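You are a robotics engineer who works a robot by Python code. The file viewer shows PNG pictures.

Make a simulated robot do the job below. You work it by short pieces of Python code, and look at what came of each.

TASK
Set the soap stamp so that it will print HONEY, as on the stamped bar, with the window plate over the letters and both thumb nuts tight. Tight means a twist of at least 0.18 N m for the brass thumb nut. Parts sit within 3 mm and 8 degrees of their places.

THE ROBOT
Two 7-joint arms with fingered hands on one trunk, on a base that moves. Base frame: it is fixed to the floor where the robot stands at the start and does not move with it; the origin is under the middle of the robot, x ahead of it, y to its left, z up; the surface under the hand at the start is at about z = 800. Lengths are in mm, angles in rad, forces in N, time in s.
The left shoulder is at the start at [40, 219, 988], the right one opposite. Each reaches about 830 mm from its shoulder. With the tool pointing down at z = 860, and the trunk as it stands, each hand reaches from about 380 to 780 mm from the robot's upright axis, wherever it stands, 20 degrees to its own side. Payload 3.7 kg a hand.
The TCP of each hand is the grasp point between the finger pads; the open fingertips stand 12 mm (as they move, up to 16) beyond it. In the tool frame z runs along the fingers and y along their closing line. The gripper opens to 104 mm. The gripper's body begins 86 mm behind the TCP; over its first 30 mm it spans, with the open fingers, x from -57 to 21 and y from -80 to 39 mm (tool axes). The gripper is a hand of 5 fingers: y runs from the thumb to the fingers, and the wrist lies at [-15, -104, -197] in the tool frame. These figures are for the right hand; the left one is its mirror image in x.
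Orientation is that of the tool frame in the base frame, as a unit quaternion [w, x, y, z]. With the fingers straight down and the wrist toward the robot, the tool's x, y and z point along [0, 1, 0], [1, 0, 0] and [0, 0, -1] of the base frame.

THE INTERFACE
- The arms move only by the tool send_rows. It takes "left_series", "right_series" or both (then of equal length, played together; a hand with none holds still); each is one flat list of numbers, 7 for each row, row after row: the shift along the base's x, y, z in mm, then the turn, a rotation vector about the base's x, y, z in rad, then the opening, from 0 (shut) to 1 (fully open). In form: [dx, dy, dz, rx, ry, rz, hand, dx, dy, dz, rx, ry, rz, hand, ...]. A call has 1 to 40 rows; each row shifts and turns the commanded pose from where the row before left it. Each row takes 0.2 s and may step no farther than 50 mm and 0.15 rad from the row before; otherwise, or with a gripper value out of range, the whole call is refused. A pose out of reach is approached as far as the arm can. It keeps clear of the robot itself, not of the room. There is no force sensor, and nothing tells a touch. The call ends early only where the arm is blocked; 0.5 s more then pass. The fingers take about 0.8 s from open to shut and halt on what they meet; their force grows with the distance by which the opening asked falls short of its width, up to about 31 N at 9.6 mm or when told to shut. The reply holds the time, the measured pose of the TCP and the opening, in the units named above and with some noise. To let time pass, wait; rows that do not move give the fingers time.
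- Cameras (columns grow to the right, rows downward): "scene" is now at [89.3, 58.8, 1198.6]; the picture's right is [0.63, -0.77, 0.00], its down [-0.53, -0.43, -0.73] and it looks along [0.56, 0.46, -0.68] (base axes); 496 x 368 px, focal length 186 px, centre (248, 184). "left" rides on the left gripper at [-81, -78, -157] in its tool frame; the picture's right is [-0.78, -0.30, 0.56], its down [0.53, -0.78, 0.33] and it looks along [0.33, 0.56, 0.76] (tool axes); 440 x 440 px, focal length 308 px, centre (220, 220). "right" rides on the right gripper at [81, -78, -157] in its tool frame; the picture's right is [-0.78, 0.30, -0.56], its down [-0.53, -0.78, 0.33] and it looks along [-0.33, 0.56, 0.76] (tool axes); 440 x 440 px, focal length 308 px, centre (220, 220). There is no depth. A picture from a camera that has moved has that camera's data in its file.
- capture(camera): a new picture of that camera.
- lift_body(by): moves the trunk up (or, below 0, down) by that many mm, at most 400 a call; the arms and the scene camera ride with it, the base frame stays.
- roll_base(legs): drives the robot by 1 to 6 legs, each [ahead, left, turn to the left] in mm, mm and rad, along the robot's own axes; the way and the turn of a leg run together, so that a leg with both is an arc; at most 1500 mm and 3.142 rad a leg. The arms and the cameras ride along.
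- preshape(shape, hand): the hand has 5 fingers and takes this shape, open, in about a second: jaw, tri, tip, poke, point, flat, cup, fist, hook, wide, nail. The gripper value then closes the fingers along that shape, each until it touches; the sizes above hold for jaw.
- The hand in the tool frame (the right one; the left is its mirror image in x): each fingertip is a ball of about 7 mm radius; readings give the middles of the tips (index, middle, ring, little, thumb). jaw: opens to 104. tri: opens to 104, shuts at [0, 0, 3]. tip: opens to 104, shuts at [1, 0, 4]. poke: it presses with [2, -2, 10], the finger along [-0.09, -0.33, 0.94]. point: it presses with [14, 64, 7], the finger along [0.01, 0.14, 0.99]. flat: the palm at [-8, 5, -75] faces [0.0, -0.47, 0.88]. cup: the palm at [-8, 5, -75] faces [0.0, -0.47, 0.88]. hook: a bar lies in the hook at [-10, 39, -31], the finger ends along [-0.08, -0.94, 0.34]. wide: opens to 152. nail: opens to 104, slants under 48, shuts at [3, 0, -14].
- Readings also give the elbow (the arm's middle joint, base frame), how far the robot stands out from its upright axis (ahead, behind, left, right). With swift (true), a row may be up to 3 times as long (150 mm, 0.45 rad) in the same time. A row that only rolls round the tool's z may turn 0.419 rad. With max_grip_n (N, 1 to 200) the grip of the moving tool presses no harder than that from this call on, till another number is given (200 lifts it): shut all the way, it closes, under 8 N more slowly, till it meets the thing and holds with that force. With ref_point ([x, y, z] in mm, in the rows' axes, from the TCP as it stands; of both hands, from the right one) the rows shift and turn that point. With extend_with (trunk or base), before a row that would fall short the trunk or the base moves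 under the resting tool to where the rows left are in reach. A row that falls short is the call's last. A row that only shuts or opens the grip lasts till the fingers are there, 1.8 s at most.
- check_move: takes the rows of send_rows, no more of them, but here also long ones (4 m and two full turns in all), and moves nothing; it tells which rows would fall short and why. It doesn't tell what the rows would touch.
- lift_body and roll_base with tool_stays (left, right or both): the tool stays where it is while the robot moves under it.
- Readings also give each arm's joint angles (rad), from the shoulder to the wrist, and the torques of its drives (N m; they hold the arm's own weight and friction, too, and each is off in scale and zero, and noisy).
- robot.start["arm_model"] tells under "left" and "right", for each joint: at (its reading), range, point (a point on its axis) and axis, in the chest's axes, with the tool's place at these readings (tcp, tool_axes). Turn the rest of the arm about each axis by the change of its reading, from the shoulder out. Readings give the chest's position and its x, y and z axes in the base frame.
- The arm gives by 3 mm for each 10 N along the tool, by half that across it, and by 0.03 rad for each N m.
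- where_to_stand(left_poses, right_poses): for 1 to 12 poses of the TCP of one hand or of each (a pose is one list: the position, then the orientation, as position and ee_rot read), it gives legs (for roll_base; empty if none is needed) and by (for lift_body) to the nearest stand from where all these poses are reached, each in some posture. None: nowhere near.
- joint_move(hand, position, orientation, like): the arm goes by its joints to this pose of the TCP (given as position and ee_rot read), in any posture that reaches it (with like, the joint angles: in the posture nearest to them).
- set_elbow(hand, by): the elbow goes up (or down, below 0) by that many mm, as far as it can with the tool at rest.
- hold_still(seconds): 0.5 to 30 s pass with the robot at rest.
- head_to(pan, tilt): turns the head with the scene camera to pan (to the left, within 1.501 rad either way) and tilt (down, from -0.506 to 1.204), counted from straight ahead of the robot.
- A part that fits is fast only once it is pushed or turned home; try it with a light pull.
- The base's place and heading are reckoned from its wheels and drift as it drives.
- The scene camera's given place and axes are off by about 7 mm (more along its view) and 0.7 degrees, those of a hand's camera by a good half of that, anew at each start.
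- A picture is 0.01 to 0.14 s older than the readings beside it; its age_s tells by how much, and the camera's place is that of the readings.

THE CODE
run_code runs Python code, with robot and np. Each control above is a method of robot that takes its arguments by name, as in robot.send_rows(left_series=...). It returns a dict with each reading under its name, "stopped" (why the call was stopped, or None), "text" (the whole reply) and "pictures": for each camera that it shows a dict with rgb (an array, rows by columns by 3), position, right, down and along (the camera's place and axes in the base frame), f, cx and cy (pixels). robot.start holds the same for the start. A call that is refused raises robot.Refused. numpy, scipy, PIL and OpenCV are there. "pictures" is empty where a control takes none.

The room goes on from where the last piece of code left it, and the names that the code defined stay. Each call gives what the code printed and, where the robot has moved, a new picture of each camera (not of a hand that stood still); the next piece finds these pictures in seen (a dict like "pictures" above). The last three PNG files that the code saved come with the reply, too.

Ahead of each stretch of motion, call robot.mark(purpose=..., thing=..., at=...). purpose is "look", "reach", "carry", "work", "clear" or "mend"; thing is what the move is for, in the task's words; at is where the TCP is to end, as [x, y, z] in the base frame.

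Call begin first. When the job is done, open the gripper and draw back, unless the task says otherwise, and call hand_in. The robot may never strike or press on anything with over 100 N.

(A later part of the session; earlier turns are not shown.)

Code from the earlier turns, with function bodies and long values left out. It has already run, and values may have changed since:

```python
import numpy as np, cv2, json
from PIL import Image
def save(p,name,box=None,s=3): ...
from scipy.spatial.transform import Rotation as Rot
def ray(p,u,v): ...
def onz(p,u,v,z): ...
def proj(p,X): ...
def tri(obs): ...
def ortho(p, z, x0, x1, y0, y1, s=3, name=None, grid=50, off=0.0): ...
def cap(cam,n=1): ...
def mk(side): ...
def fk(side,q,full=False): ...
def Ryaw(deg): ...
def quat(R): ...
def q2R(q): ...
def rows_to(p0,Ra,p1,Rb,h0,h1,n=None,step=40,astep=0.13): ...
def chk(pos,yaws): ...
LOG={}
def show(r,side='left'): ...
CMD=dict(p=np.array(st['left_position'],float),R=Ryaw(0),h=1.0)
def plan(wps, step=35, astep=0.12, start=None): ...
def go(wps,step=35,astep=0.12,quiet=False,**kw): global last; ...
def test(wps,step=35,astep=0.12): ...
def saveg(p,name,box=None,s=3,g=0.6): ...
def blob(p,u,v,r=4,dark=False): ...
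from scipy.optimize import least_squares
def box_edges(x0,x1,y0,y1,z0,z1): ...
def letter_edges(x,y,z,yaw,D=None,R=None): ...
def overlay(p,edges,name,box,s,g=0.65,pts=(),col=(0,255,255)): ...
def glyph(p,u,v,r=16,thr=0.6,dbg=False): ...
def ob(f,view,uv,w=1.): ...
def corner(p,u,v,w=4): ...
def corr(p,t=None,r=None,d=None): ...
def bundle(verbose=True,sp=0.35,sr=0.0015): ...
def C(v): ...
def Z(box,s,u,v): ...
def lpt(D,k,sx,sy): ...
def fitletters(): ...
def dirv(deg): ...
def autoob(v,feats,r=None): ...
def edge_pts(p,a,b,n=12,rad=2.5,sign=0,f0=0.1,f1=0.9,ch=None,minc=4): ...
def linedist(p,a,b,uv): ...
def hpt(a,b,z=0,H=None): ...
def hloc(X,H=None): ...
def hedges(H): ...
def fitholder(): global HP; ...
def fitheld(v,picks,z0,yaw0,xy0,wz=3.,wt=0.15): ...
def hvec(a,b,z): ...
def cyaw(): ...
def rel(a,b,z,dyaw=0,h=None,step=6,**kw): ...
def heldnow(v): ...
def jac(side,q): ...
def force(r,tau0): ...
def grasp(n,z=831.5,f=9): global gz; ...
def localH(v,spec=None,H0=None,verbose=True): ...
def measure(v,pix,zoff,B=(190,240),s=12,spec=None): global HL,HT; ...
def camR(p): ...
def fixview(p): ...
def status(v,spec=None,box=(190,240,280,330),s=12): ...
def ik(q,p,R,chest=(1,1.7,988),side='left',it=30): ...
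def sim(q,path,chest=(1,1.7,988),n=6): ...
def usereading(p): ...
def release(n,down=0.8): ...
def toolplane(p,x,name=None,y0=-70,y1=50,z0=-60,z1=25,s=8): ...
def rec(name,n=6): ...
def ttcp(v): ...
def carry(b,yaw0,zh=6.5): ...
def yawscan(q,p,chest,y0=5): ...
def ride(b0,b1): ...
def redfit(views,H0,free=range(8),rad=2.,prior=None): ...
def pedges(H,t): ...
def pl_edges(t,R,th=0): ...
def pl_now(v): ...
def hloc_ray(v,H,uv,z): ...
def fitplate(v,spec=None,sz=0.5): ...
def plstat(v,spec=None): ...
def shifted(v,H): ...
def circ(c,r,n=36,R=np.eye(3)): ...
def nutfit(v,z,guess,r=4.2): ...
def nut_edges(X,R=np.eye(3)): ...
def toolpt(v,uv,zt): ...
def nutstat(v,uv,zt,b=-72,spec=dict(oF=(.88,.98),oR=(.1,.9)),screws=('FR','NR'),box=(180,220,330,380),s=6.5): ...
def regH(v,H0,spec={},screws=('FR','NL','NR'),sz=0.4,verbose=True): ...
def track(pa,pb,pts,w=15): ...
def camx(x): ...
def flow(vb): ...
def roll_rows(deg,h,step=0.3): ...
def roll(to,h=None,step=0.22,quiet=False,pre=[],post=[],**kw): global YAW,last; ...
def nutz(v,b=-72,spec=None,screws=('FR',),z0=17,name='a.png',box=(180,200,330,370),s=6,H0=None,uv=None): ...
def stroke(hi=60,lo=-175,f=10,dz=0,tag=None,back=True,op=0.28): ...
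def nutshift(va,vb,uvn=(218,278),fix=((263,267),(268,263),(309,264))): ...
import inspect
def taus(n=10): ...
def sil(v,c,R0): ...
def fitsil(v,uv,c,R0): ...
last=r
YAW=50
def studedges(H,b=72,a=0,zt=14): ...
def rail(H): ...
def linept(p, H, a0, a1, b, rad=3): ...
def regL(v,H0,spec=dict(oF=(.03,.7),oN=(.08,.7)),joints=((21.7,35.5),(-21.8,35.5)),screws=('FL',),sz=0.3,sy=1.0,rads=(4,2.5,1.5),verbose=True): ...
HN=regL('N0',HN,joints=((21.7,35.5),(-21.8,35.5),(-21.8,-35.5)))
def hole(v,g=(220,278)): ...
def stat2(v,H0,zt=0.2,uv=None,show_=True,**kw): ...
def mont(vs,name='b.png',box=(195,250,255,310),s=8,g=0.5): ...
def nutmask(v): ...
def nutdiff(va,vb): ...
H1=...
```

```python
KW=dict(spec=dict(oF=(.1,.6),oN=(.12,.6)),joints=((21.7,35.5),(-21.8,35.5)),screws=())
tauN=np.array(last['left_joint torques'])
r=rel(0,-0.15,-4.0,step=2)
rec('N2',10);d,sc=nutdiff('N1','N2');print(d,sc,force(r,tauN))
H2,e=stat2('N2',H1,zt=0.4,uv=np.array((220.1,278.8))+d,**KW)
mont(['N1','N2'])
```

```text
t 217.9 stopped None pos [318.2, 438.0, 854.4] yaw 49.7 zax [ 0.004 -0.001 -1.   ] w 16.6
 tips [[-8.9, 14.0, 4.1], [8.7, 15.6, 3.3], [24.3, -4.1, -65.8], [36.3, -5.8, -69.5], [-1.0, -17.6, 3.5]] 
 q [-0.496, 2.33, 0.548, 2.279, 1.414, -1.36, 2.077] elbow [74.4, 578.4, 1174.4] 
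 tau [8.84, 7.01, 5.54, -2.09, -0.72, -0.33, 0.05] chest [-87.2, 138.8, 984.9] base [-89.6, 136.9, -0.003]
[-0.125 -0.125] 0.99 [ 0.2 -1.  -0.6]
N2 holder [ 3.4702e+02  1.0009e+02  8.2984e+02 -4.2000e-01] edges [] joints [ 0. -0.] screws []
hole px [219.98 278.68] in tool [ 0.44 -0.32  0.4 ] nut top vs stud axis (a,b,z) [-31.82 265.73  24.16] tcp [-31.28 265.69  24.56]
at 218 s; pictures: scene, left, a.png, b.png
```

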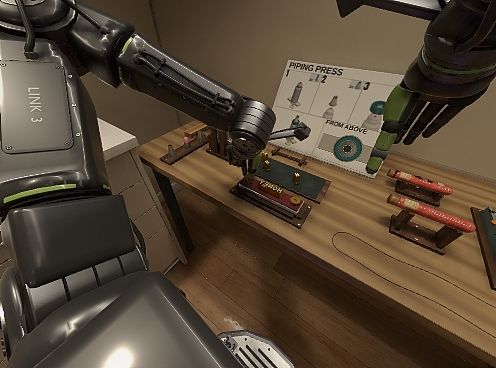

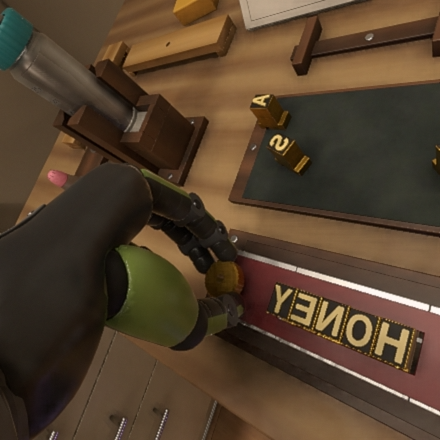

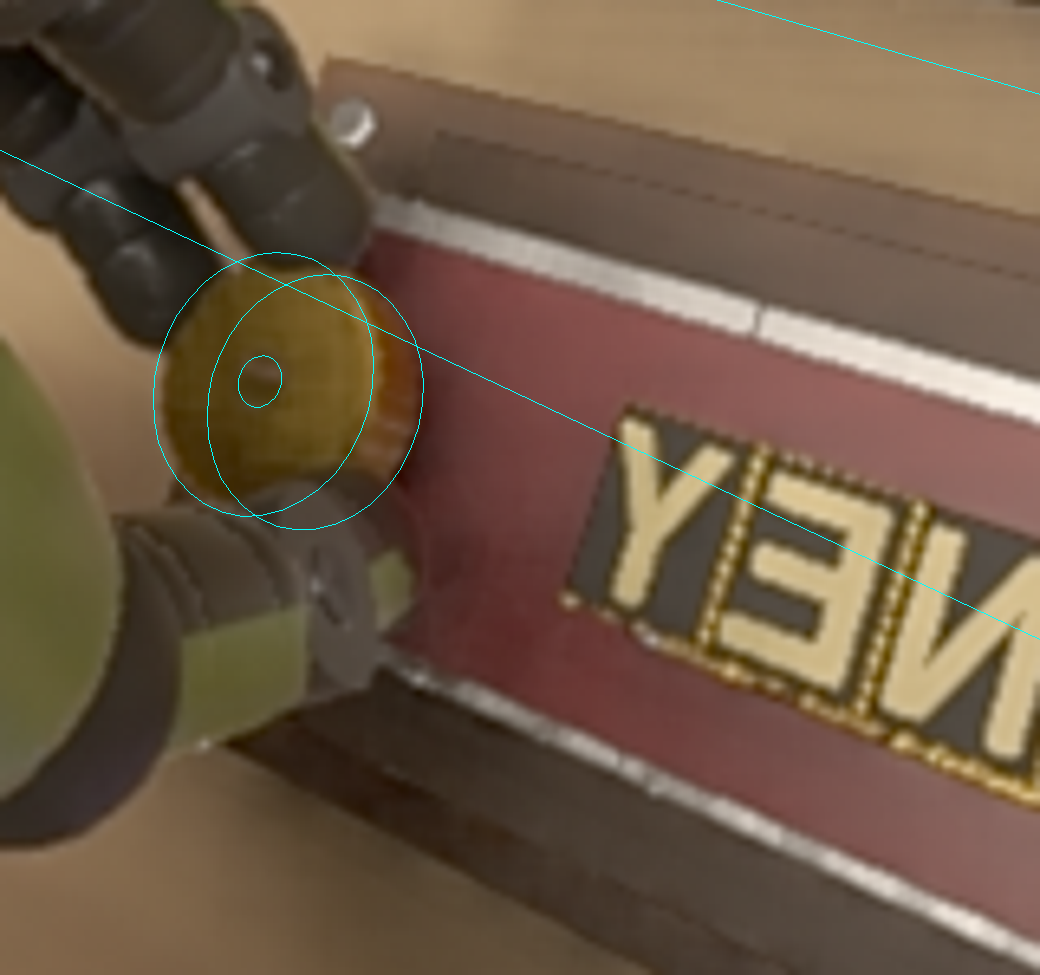

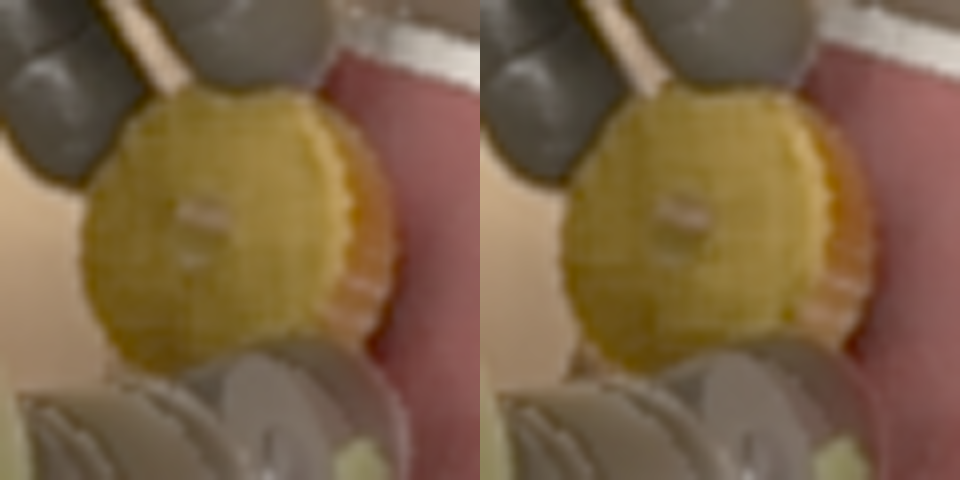

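```python
src=inspect.getsource(regL).replace("+[(x[2]-H0[2])/sz,(x[3]-H0[3])/sy])","+[(x[2]-H0[2])/sz+0,(x[3]-H0[3])/sy,(x[0]-H0[0])/3,(x[1]-H0[1])/3])").replace("f[n+len(js):-2]","f[n+len(js):-4]")
exec(src)
H2,e=stat2('N2',H1,zt=0.4,uv=np.array((220.1,278.8))+d,**KW)
```

```text
N2 holder [324.62 366.72 829.95   5.21] edges [-0.5 -0.5 -0.4 -0.3 -0.3  0.   0.   0.   0.   0.2  0.2  0.2  0.6  0.2
  0.5 -0.1  0.1  0.   0.  -0.1 -0.1 -0.1  0.1] joints [-0.15  0.14] screws []
hole px [219.98 278.68] in tool [ 0.44 -0.32  0.4 ] nut top vs stud axis (a,b,z) [-0.46 -0.34 24.04] tcp [ 0.08 -0.44 24.45]
at 218 s; pictures: a.png
```

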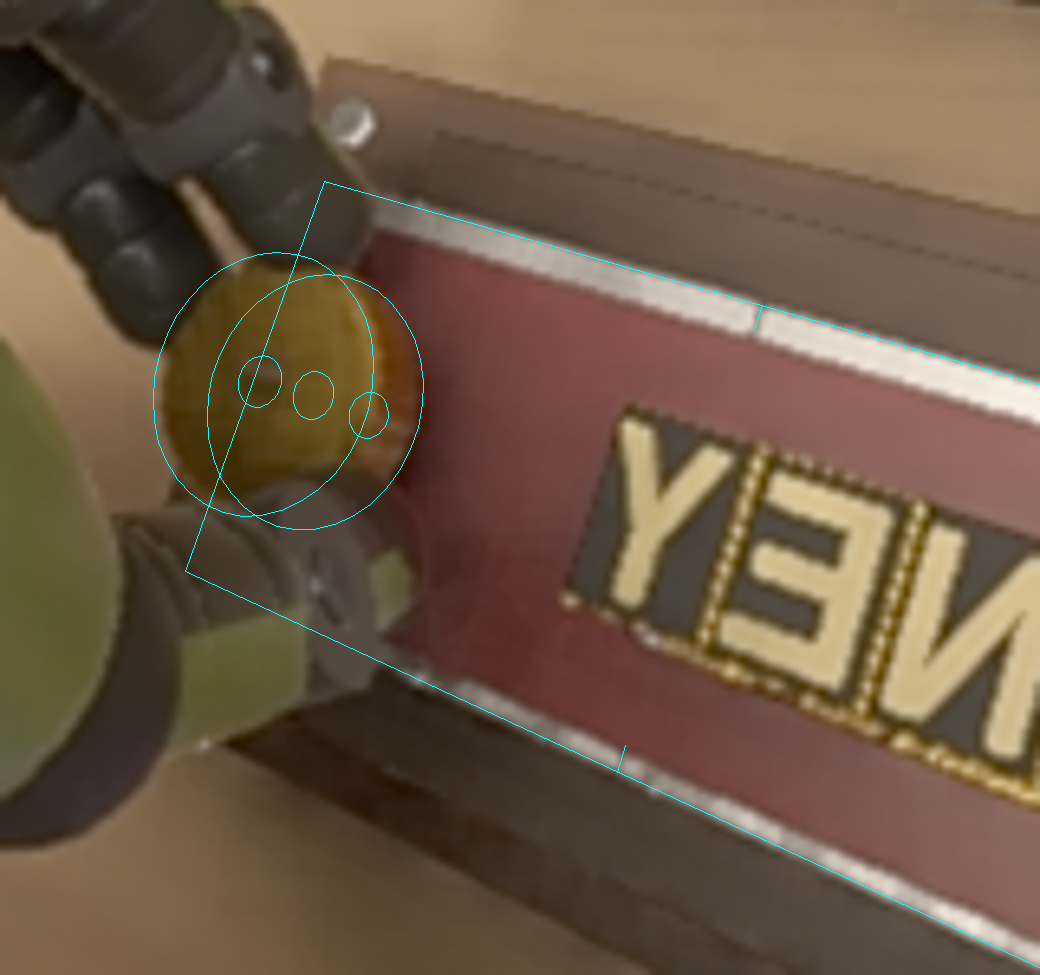

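```python
r=go([(CMD['p']+hvec(0.5,0.25,-0.7),None,0,2),(CMD['p']+hvec(0.5,0.25,-3.5),None,0,1.5)])
rec('N3',10);d,sc=nutdiff('N1','N3');print(d,sc,force(r,tauN))
H3,e=stat2('N3',H2,zt=0.4,uv=np.array((220.1,278.8))+d,**KW)
mont(['N2','N3'])
```

```text
t 218.7 stopped None pos [319.5, 437.6, 851.1] yaw 49.7 zax [ 0.004 -0.001 -1.   ] w 16.1
 tips [[-8.9, 14.0, 4.1], [9.1, 15.7, 4.2], [24.3, -4.1, -65.8], [36.3, -5.8, -69.5], [-0.2, -18.4, 2.9]] 
 q [-0.508, 2.334, 0.546, 2.278, 1.405, -1.354, 2.086] elbow [75.7, 576.6, 1176.0] 
 tau [8.64, 7.24, 5.69, -2.65, -0.65, -0.11, 0.05] chest [-87.5, 138.7, 984.9] base [-89.6, 136.9, -0.003]
[-0.5  0. ] 0.99 [ 2.2 -1.4 -1.7]
N3 holder [325.14 366.56 830.09   5.17] edges [-0.5 -0.5 -0.4 -0.1 -0.3  0.  -0.   0.   0.1  0.1  0.   0.1 -0.2  0.6
  0.4  0.6  0.3  0.2 -0.1 -0.1 -0.1  0.  -0.1] joints [-0.14  0.13] screws []
hole px [219.6 278.8] in tool [ 0.73 -0.26  0.4 ] nut top vs stud axis (a,b,z) [ 0.1  -0.4  20.61] tcp [ 0.79 -0.74 21.01]
at 219 s; pictures: scene, left, a.png, b.png
```

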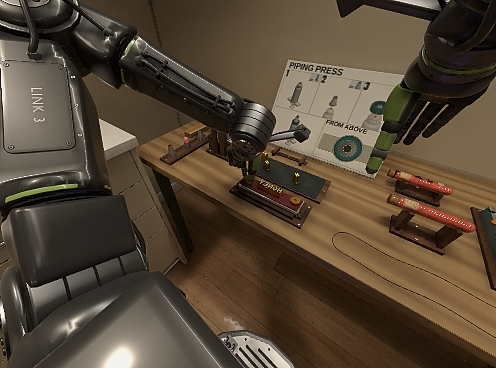

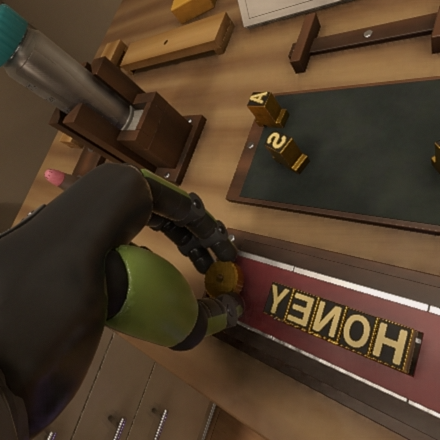

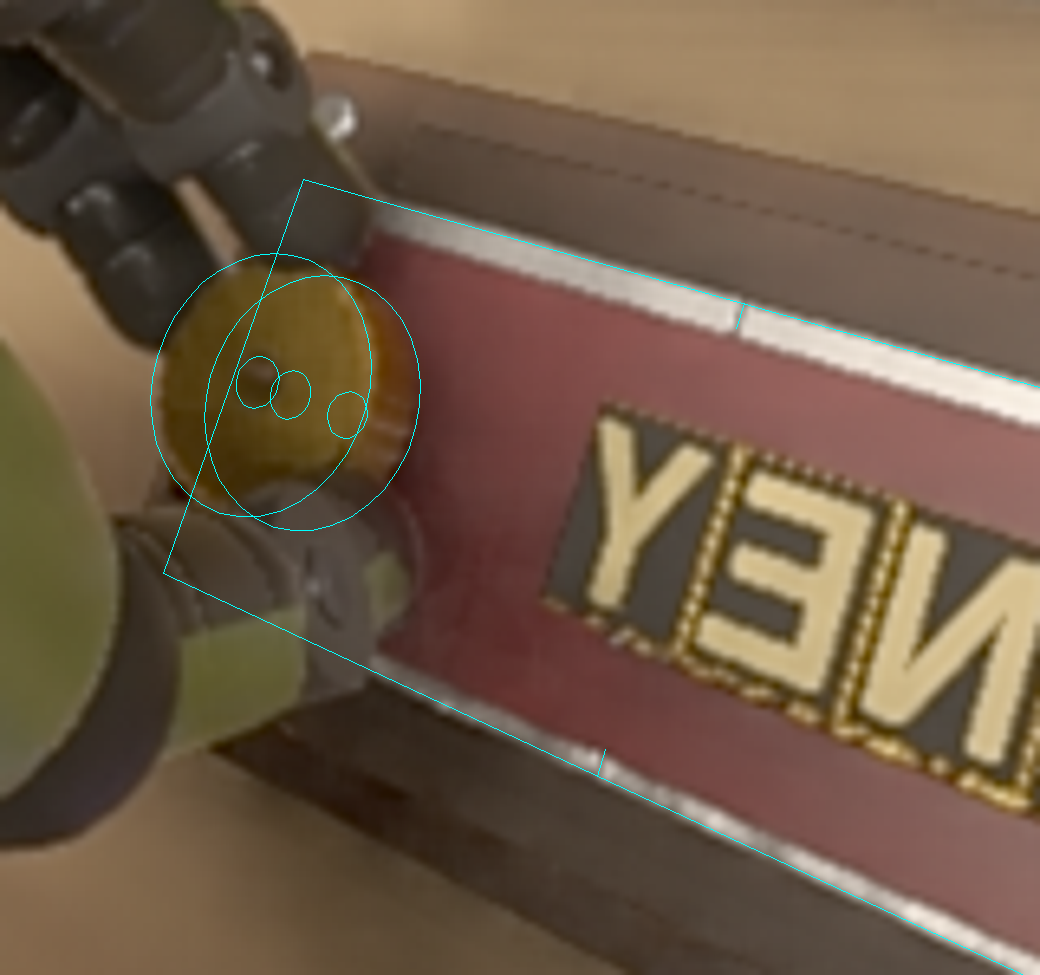

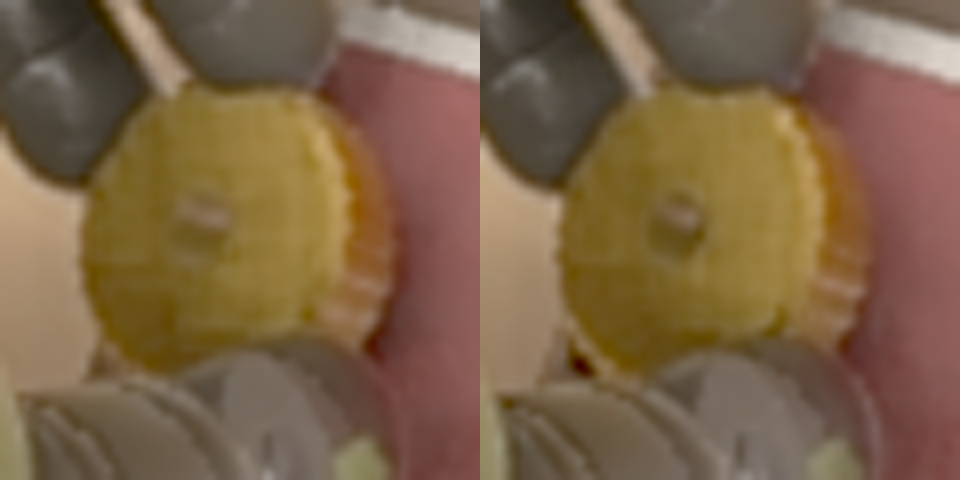

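```python
r=go([(CMD['p']+hvec(0,0.3,-3.5),None,0,1.5)])
rec('N4',10);d,sc=nutdiff('N1','N4');print(d,sc,force(r,tauN))
H4,e=stat2('N4',H3,zt=0.4,uv=np.array((220.1,278.8))+d,**KW)
mont(['N3','N4']);print(CMD['p'])
```

```text
t 219.5 stopped None pos [319.2, 438.8, 849.6] yaw 49.7 zax [ 0.006 -0.002 -1.   ] w 16.8
 tips [[-8.8, 13.5, 2.5], [10.5, 15.4, 4.4], [24.3, -4.1, -65.8], [36.3, -5.8, -69.5], [-0.2, -18.4, 2.9]] 
 q [-0.511, 2.332, 0.543, 2.278, 1.395, -1.349, 2.087] elbow [80.2, 574.4, 1172.0] 
 tau [7.16, 5.54, 3.18, -2.42, -0.6, -0.11, 0.0] chest [-87.5, 138.6, 985.9] base [-89.6, 136.9, -0.003]
[-1.75  0.5 ] 0.97 [ 3.   2.7 -7.3]
N4 holder [324.38 367.47 830.25   5.33] edges [-0.6 -0.5 -0.4 -0.3 -0.3 -0.  -0.  -0.  -0.   0.1  0.1  0.1  0.5  0.2
  0.4 -0.   0.1  0.1 -0.   0.1  0.2 -0.  -0. ] joints [-0.24  0.23] screws []
hole px [218.35 279.3 ] in tool [ 1.68 -0.11  0.4 ] nut top vs stud axis (a,b,z) [ 0.22  0.63 18.94] tcp [ 1.47 -0.49 19.35]
[318.45538095 437.75014241 844.        ]
at 219 s; pictures: scene, a.png, b.png
```

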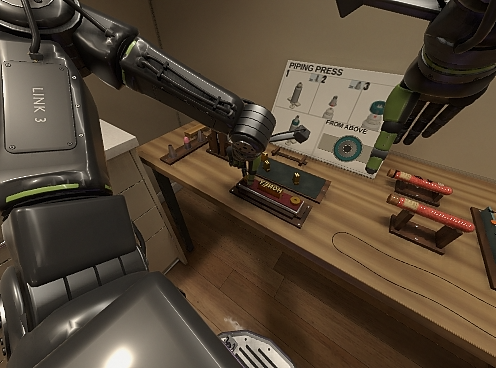

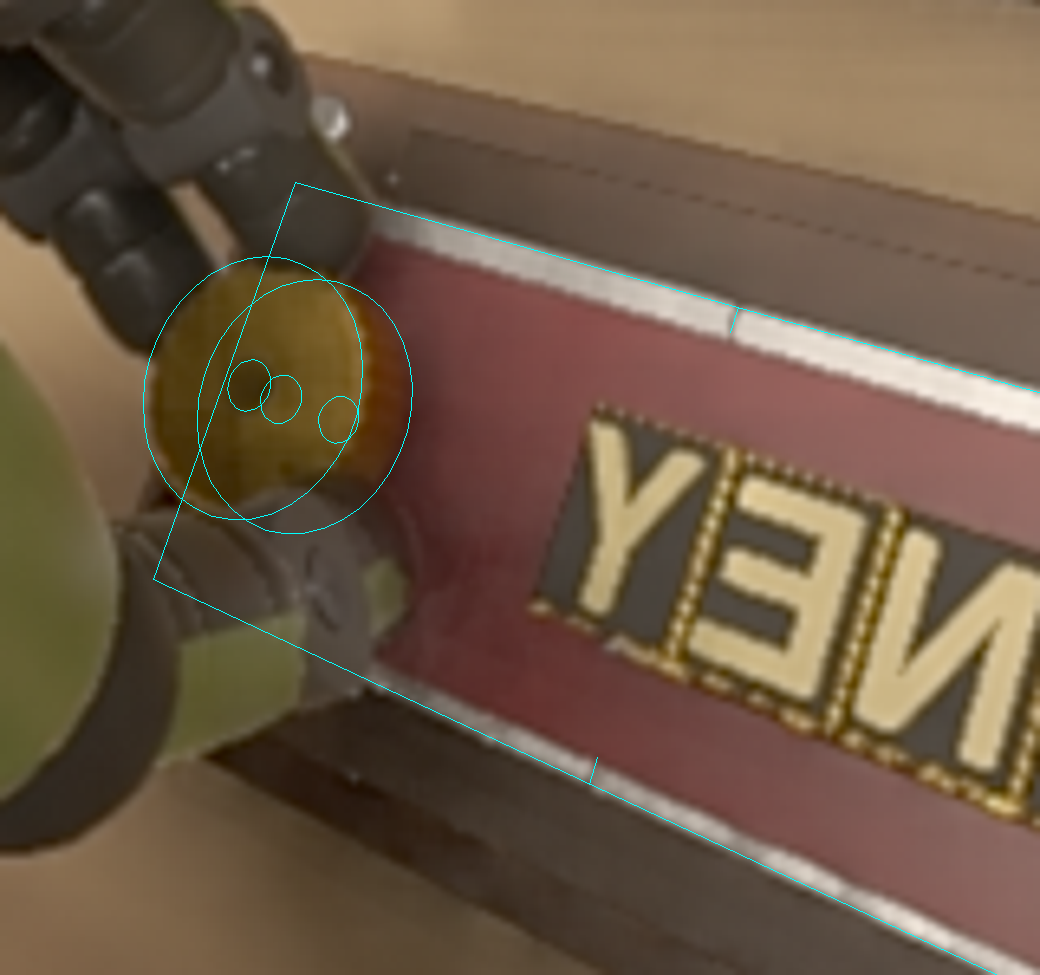

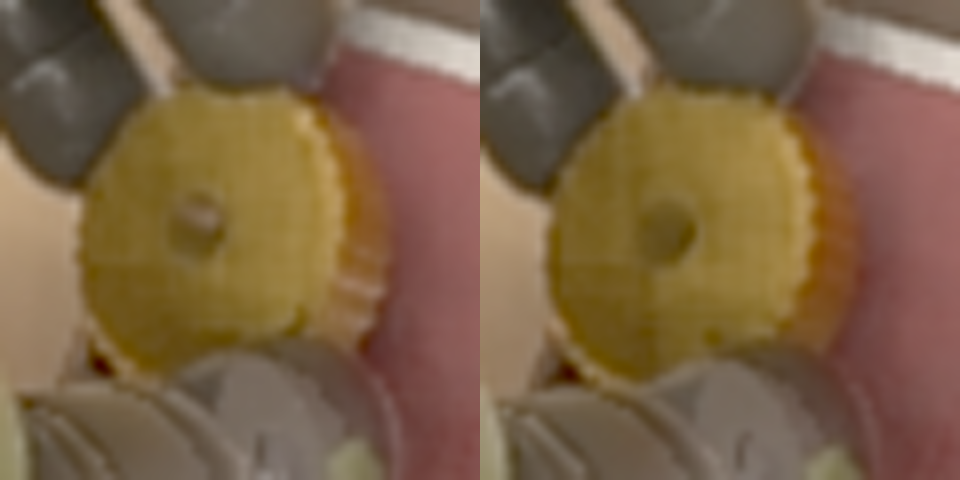

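```python
robot.mark(purpose='work',thing='left thumb nut',at=[318.5,438.5,848.5])
d=hvec(-0.6,0,0.8)
r=roll(-175,0,0.2,pre=[float(d[0]),float(d[1]),float(d[2]),0,0,0,0.0])
print(force(r,np.array(LOG['R1e'].get('tau',r['left_joint torques']))))
rec('T1e',8)
overlay(C('T1e'),list(hedges(H4).values())+rail(H4)+studedges(H4),'a.png',(170,150,440,400),4)
```

```text
t 224.0 stopped None pos [318.4, 439.0, 848.3] yaw -175.2 zax [-0.014 -0.001 -1.   ] w 17.8
 tips [[-9.0, 14.5, 4.3], [9.0, 16.4, 4.0], [24.3, -4.1, -65.8], [36.3, -5.8, -69.5], [-0.2, -18.4, 2.9]] 
 q [-1.021, 2.393, 0.888, 1.457, 2.382, -1.894, -2.51] elbow [167.0, 559.7, 1100.9] 
 tau [12.74, 5.16, 6.68, -1.41, 0.69, 0.24, -0.18] chest [-86.9, 139.2, 984.6] base [-89.5, 136.9, -0.003]
[0. 0. 0.]
at 224 s; pictures: scene, left, a.png
```

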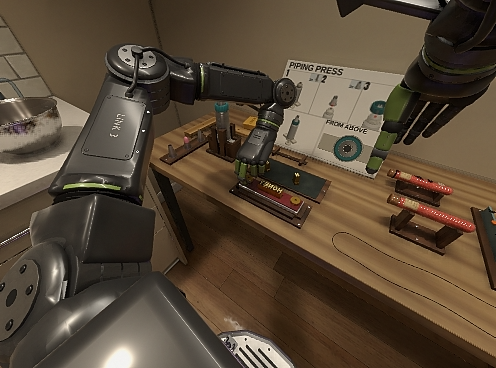

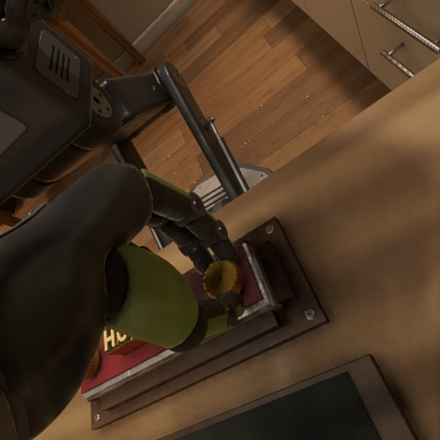

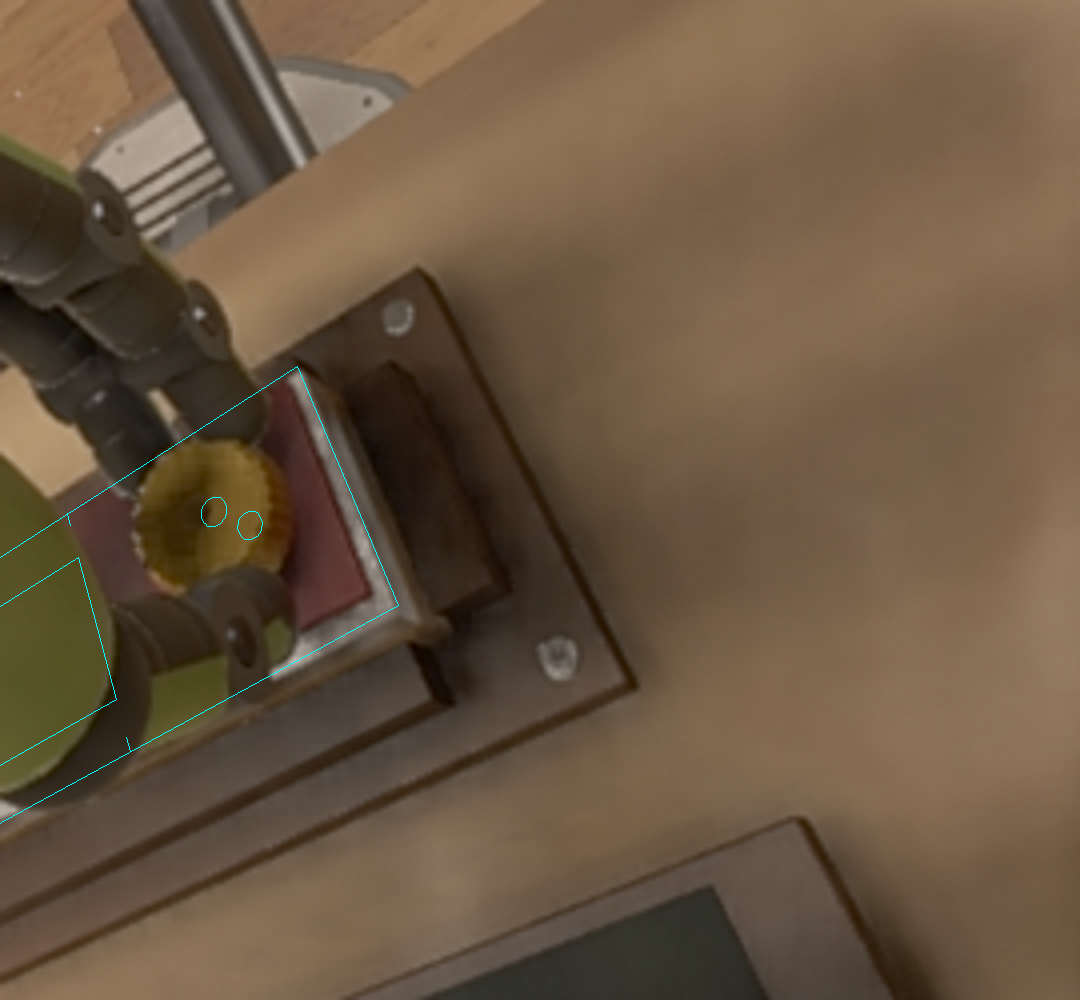

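```python
def back(hi=50,op=0.30,dz=0,lift=23,dab=(0,0)):
    global last,YAW
    tot=np.radians(hi-YAW);rows=[0,0,0,0,0,0,op]
    rows+=[0,0,lift*0.55,0,0,0.06,op,0,0,lift*0.45,0,0,0.14,op]
    dn=[(-0.35,0.145),(-0.3,0.14),(-0.22,0.11),(-0.13,0.06)]
    mid=tot-0.2-sum(a for _,a in dn);n=int(np.ceil(mid/0.27))
    rows+=[0,0,0,0,0,float(mid/n),op]*n
    d=hvec(dab[0],dab[1],0)
    for f,a in dn: rows+=[float(-f*d[0]),float(-f*d[1]),float(f*(lift-dz)),0,0,a,op]
    r=robot.send_rows(left_series=rows);last=r
    A=np.array(rows).reshape(-1,7);CMD['p']=CMD['p']+A[:,:3].sum(0);CMD['R']=Rot.from_euler('z',hi-YAW,degrees=True).as_matrix()@CMD['R'];CMD['h']=op;YAW=hi
    return r
def brief(r): print('t',r['t'],r['stopped'],'pos',r['left_position'],'yawerr %.2f'%((np.degrees(np.arctan2(q2R(r['left_ee_rot'])[1,1],q2R(r['left_ee_rot'])[0,1]))-YAW+180)%360-180),'w',r['left_gripper_width'],'tips',[r['left_fingertips'][i] for i in (0,1,4)],'tau',r['left_joint torques'])
r=back(50,0.30,dz=0.5);brief(r)
rec('T1',8);print(CMD['p'])
H5=regL('T1',H4,**KW)
overlay(C('T1'),circ(hpt(0,72,19,H5),12.5)+circ(hpt(0,72,19,H5),2.5)+[hedges(H5)[k] for k in ('oF','oN','oL')]+rail(H5),'a.png',(180,220,340,370),6.5)
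print('tcp vs stud',(hloc(LOG['T1']['tcp'],H5)-[0,72,0]).round(2))
```

```text
t 229.2 None pos [318.9, 436.9, 847.9] yawerr -0.49 w 30.7 tips [[-9.4, 22.2, 4.2], [9.3, 23.3, 4.5], [-0.1, -24.0, 2.7]] tau [9.24, 6.91, 5.5, -2.55, -0.68, -0.28, -0.03]
[317.85867738 437.68733437 845.3       ]
T1 holder [324.59 368.27 830.34   4.71] edges [-0.4 -0.  -0.   0.1 -0.1  0.2  0.   0.   0.  -0.1 -0.1 -0.3  1.2  0.8
  0.6  0.3  0.2 -0.1 -0.2 -0.3 -0.4 -0.5] joints [ 4.21 -1.75] screws []
tcp vs stud [-0.03 -3.14 17.56]
at 229 s; pictures: scene, left, a.png
```

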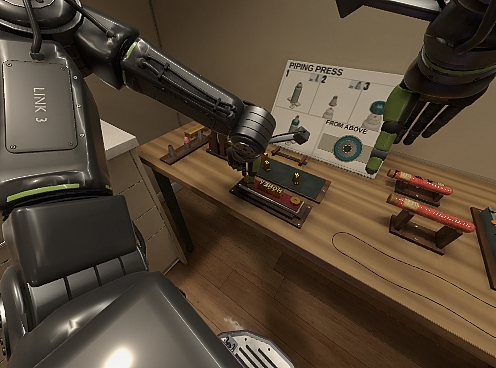

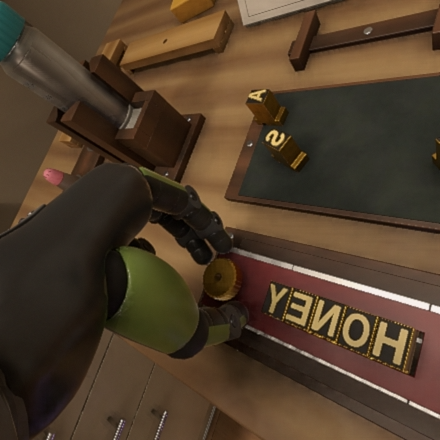

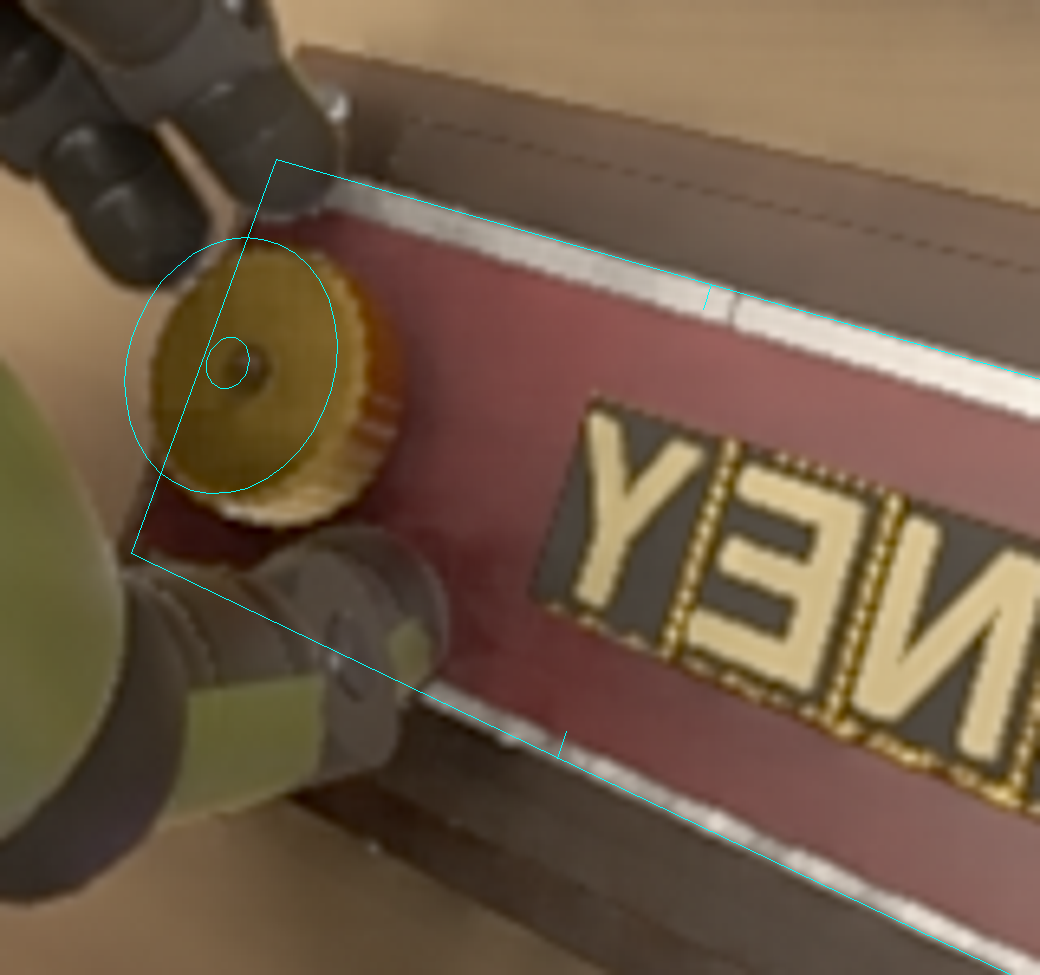

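```python
def sunk(va,vb,uvn=(218,277),fix=((293,267),(277,297),(300,305))):
    A,B_=LOG[va],LOG[vb]
    s=8;c=np.array(uvn,int)
    Ta=cv2.resize(nutmask(va)[c[1]-22:c[1]+26,c[0]-18:c[0]+28],None,fx=s,fy=s,interpolation=cv2.INTER_CUBIC)
    Tb=cv2.resize(nutmask(vb)[c[1]-32:c[1]+36,c[0]-28:c[0]+38],None,fx=s,fy=s,interpolation=cv2.INTER_CUBIC)
    m=cv2.matchTemplate(Tb,Ta,cv2.TM_CCOEFF_NORMED);j=np.unravel_index(m.argmax(),m.shape);d=np.array([j[1],j[0]])/s-10
    f=track(A,B_,fix,9)-np.array(fix)
    print('  ',va,vb,'nut px',d,'score %.2f'%m.max(),'fixed',f.round(2).tolist(),'=> sank %.2f mm'%((d-f[1])@np.array([0.87,0.35])/(0.87**2+0.35**2)))
def turn(lo,f=10,close=True,step=0.24):
    r=roll(lo,0,step,pre=[0,0,0,0,0,0,0.0] if close else [],max_grip_n=f,quiet=True);brief(r);return r
robot.mark(purpose='work',thing='left thumb nut',at=[318.5,438,847])
for i in (2,3,4):
    r=turn(-175,9);rec('T%de'%i,4)
    if r['stopped'] or r['left_fingertips'][4][0]<-3 or r['left_joint torques'][6]<-0.28: print('resists');break
    r=back(50,0.30,dz=-0.2,dab=(0,0.3 if i==2 else 0));brief(r);rec('T%d'%i,8)
    sunk('T1','T%d'%i)
    if r['stopped']: break
mont([k for k in ['T1','T2','T3','T4'] if k in LOG],box=(190,240,260,320),s=5)
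```

```text
t 234.1 None pos [319.0, 437.4, 847.8] yawerr -0.22 w 17.7 tips [[-8.5, 16.3, 3.3], [10.1, 16.0, 3.4], [1.0, -17.6, 3.0]] tau [13.77, 4.84, 7.12, -1.37, 0.83, -0.85, 0.01]
t 239.2 None pos [318.9, 439.8, 847.9] yawerr -0.35 w 30.1 tips [[-9.5, 22.8, 4.7], [8.7, 23.4, 3.6], [0.1, -23.5, 3.6]] tau [10.1, 7.42, 5.45, -2.44, -0.6, -0.28, -0.03]
   T1 T2 nut px [0.25  2.875] score 0.97 fixed [[0.18, 2.2], [0.41, 3.08], [0.66, 3.07]] => sank -0.24 mm
t 243.7 None pos [318.7, 437.9, 847.3] yawerr -0.54 w 17.8 tips [[-8.9, 15.1, 4.4], [8.9, 14.2, 3.7], [0.4, -17.3, 2.2]] tau [14.32, 5.54, 7.31, -2.36, 0.35, 0.1, -0.12]
t 249.3 None pos [319.9, 437.9, 847.0] yawerr -0.49 w 32.1 tips [[-9.0, 23.5, 3.9], [8.1, 23.0, 4.7], [-0.1, -23.6, 2.5]] tau [9.0, 6.14, 4.72, -2.59, -0.74, -0.31, -0.07]
   T1 T3 nut px [-1.    -0.125] score 0.98 fixed [[-1.86, -0.77], [-1.84, -0.86], [-2.03, -0.96]] => sank 1.12 mm
t 254.2 None pos [317.9, 438.5, 846.5] yawerr -0.55 w 17.0 tips [[-8.1, 14.9, 4.2], [8.3, 16.5, 3.9], [0.7, -17.4, 3.0]] tau [14.8, 5.67, 7.43, -1.5, 0.82, -0.27, -0.06]
t 259.3 None pos [319.4, 438.6, 847.6] yawerr -0.49 w 30.3 tips [[-8.5, 23.1, 3.8], [9.1, 22.6, 3.9], [0.4, -24.5, 2.4]] tau [8.97, 7.31, 5.29, -2.41, -0.52, -0.38, 0.02]
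   T1 T4 nut px [2.  1.5] score 0.97 fixed [[1.29, 0.45], [2.25, 0.86], [2.81, 1.06]] => sank 0.01 mm
at 259 s; pictures: scene, b.png
```

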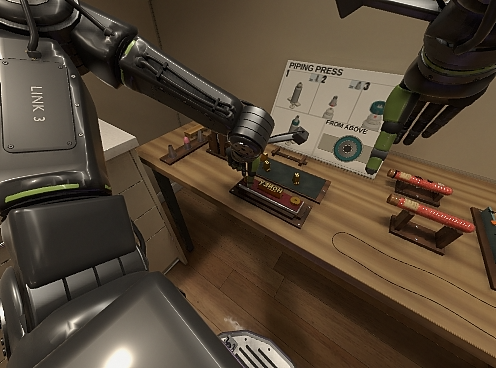

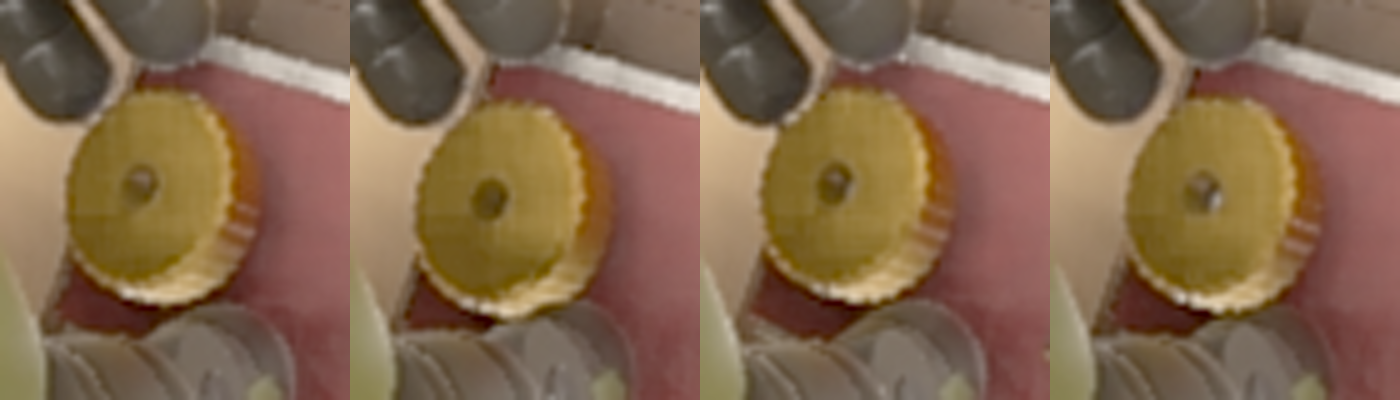

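```python
pts=[(293,267),(277,297),(300,305),(322,312),(350,325),(385,342),(418,340),(250,145),(420,300)]
for v in ['N3','N4','T2','T3','T4']:
    print(v,(track(LOG['T1'],LOG[v],pts,9)-np.array(pts)).round(1).tolist())
a=[];
for v in ['T1','T4']:
    im=LOG[v]['rgb'][235:385,190:440];a.append(cv2.resize((255*(im/255)**0.65).astype(np.uint8),None,fx=4,fy=4,interpolation=cv2.INTER_CUBIC))
Image.fromarray(np.vstack(a)).save('a.png')
mont(['T1e','T2e','T3e','T4e'],box=(185,235,265,325),s=4.5)
```

```text
N3 [[1.0, 1.6], [1.5, 0.8], [1.6, 0.9], [1.1, 1.0], [0.5, 1.1], [-0.0, 0.6], [-1.0, 0.2], [1.0, 1.6], [-1.4, 1.0]]
N4 [[-0.1, 2.1], [0.4, 1.3], [0.5, 1.8], [-0.1, 2.0], [-0.2, 1.6], [-0.7, 1.7], [-1.2, 1.5], [0.0, 2.0], [-1.0, 2.0]]
T2 [[0.2, 2.2], [0.4, 3.1], [0.7, 3.1], [0.8, 3.4], [1.2, 3.3], [1.7, 3.6], [1.8, 2.9], [-0.2, -0.1], [3.4, 2.9]]
T3 [[-1.9, -0.8], [-1.8, -0.9], [-2.0, -1.0], [-2.0, -1.3], [-2.3, -1.1], [-2.5, -1.3], [-2.2, -1.3], [-1.0, -0.6], [-1.4, -1.1]]
T4 [[1.3, 0.5], [2.2, 0.9], [2.8, 1.1], [2.9, 1.1], [3.6, 0.4], [4.1, 0.6], [3.7, 0.4], [-0.2, 0.3], [3.0, -0.0]]
at 259 s; pictures: a.png, b.png
```

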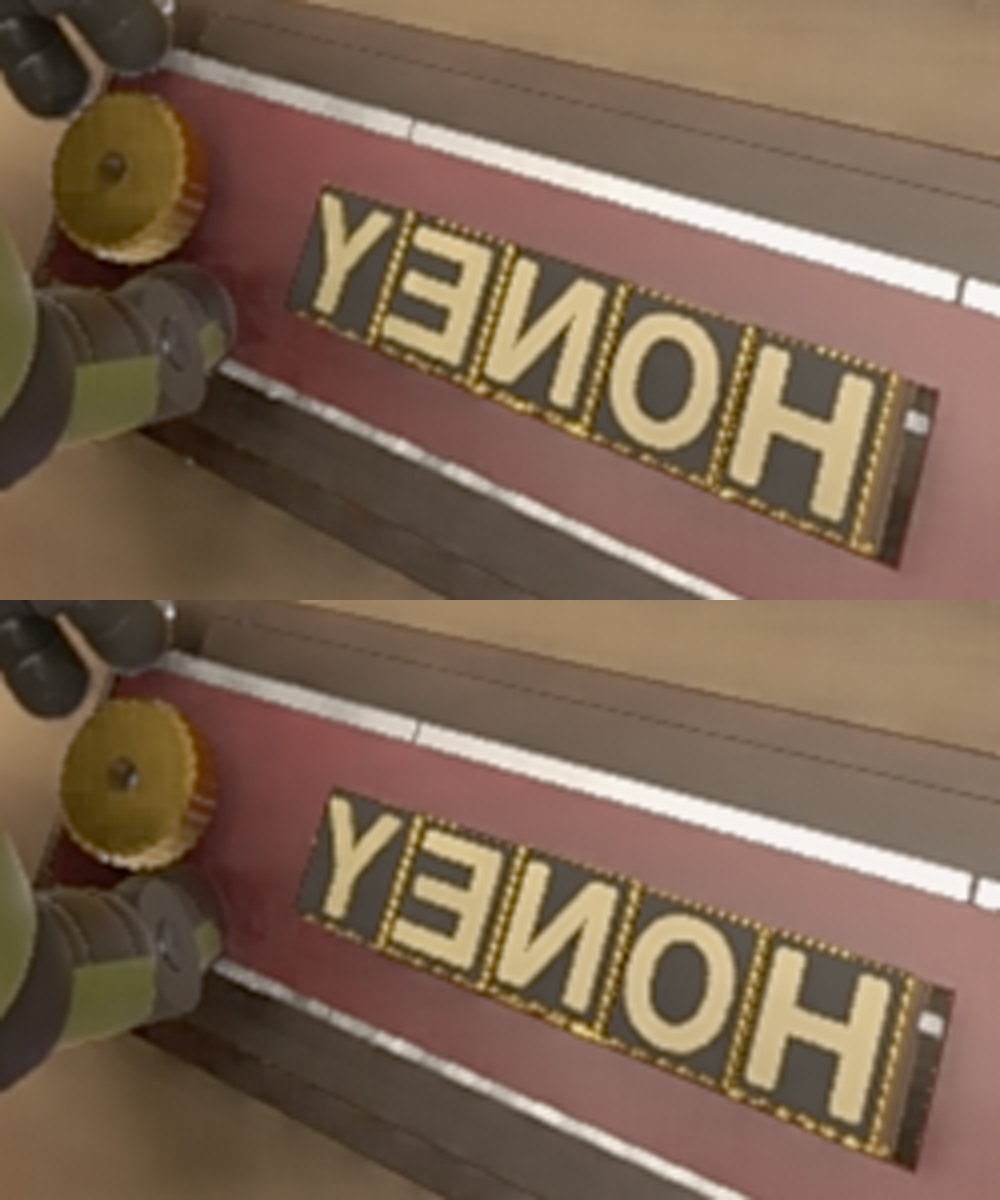

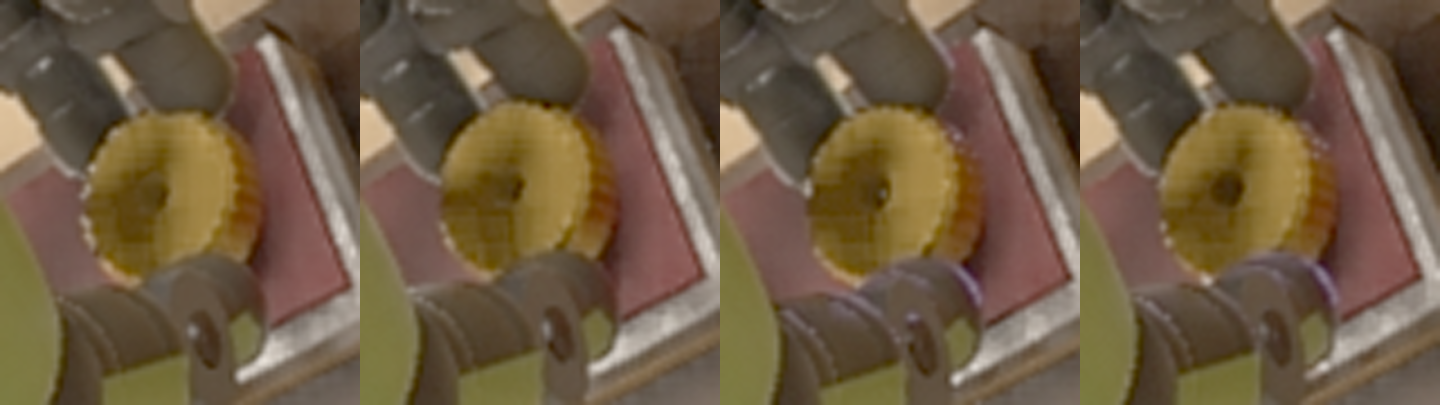

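```python
def nutxy(v,ref='T1',uvn=(217.9,277.4)):
    s=8;c=np.array(uvn,int)
    Ta=cv2.resize(nutmask(ref)[c[1]-22:c[1]+26,c[0]-18:c[0]+28],None,fx=s,fy=s,interpolation=cv2.INTER_CUBIC)
    Tb=cv2.resize(nutmask(v)[c[1]-32:c[1]+36,c[0]-28:c[0]+38],None,fx=s,fy=s,interpolation=cv2.INTER_CUBIC)
    m=cv2.matchTemplate(Tb,Ta,cv2.TM_CCOEFF_NORMED);j=np.unravel_index(m.argmax(),m.shape);return np.array(uvn)+np.array([j[1],j[0]])/s-10
def height(v,uv=None):
    H=H3.copy();p=C(v);H[:2]+=hvec(0,linept(p,H,21,22,35.5,5)[1],0)[:2]
    H=regL(v,H,spec=dict(oF=(.1,.66),oN=(.15,.66)),joints=((21.7,35.5),(21.7,-35.5)),screws=(),verbose=False)
    uv=nutxy(v) if uv is None else uv
    s=least_squares(lambda z:proj(p,hpt(0,72,z[0],H))-uv,[18.])
    print(v,'nut top %.2f'%s.x[0],'res',s.fun.round(1),'tcp vs stud',(hloc(LOG[v]['tcp'],H)-[0,72,0]).round(2),H[:4].round(1))
    return s.x[0],hloc(LOG[v]['tcp'],H)-[0,72,0]
height('N4',np.array((218.35,279.2)))
for v in ['T1','T2','T3','T4']: height(v)
```

```text
N4 nut top 19.43 res [-0.1  0.3] tcp vs stud [ 1.38 -1.   19.64] [324.3 368.  830.    5.3]
T1 nut top 19.33 res [-0.  0.] tcp vs stud [ 0.26 -0.59 17.88] [324.9 365.7 830.    5. ]
T2 nut top 19.04 res [-0.   0.1] tcp vs stud [ 1.9   0.28 17.65] [323.9 367.7 830.3   5.5]
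T3 nut top 18.19 res [ 0.  -0.1] tcp vs stud [ 0.31 -1.57 17.03] [325.9 367.7 830.    5.1]
T4 nut top 18.35 res [ 0.  -0.1] tcp vs stud [ 0.61  0.81 17.49] [325.8 366.1 830.1   5.5]
at 259 s; pictures: none, as the robot has not moved
```

```python
def resists(r): return bool(r['stopped']) or r['left_fingertips'][4][0]<-2.4 or r['left_joint torques'][6]<-0.27
def stroke2(tag,stops=(-25,-175),f=9,dz=-0.4,dab=(0,0)):
    for k,lo in enumerate(stops):
        r=turn(lo,f,close=(k==0))
        if resists(r): print('resists at',lo);rec(tag+'e',6);return False
    r=back(50,0.30,dz=dz,dab=dab);brief(r);rec(tag,8);height(tag)
    return not r['stopped']
robot.mark(purpose='work',thing='left thumb nut',at=[318.5,438,846])
ok=stroke2('T5',(-175,),dab=(-0.4,0))
if ok: ok=stroke2('T6',(-30,-175))
mont([k for k in ['T3','T4','T5','T6'] if k in LOG],box=(190,240,260,320),s=5)
```

```text
t 263.9 None pos [319.9, 438.2, 847.7] yawerr -1.03 w 16.8 tips [[-9.3, 16.7, 3.9], [9.6, 14.4, 4.6], [-0.8, -16.6, 2.8]] tau [15.12, 4.46, 6.68, -2.8, -0.33, -0.58, -0.02]
t 269.0 None pos [319.2, 438.6, 847.5] yawerr -0.60 w 30.7 tips [[-8.7, 23.1, 3.3], [8.5, 23.8, 3.7], [-0.3, -23.5, 2.8]] tau [8.95, 6.97, 4.86, -2.41, -0.55, -0.28, -0.05]
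T5 nut top 17.47 res [ 0. -0.] tcp vs stud [ 0.14  0.03 17.38] [325.6 366.8 830.1   5.2]
t 271.1 None pos [319.0, 438.5, 847.1] yawerr -0.92 w 19.7 tips [[-9.0, 16.2, 3.6], [9.4, 14.8, 2.3], [-0.8, -18.2, 2.6]] tau [7.52, 12.27, 7.64, -1.08, 0.1, 0.62, -0.03]
t 273.8 None pos [319.0, 439.8, 848.1] yawerr -0.70 w 15.9 tips [[-9.5, 13.6, 4.7], [8.7, 14.0, 2.2], [-0.9, -14.6, 1.8]] tau [13.28, 5.03, 5.98, -1.99, 0.21, -0.8, 0.0]
t 278.8 None pos [318.9, 439.7, 845.8] yawerr -0.75 w 32.9 tips [[-9.7, 23.0, 3.2], [8.9, 23.1, 3.7], [0.5, -22.7, 2.3]] tau [9.11, 6.34, 5.04, -2.03, -0.72, -0.29, 0.05]
T6 nut top 16.33 res [-0.   0.1] tcp vs stud [ 1.4  -0.42 16.12] [324.2 368.3 829.7   5.3]
at 279 s; pictures: scene, b.png
```

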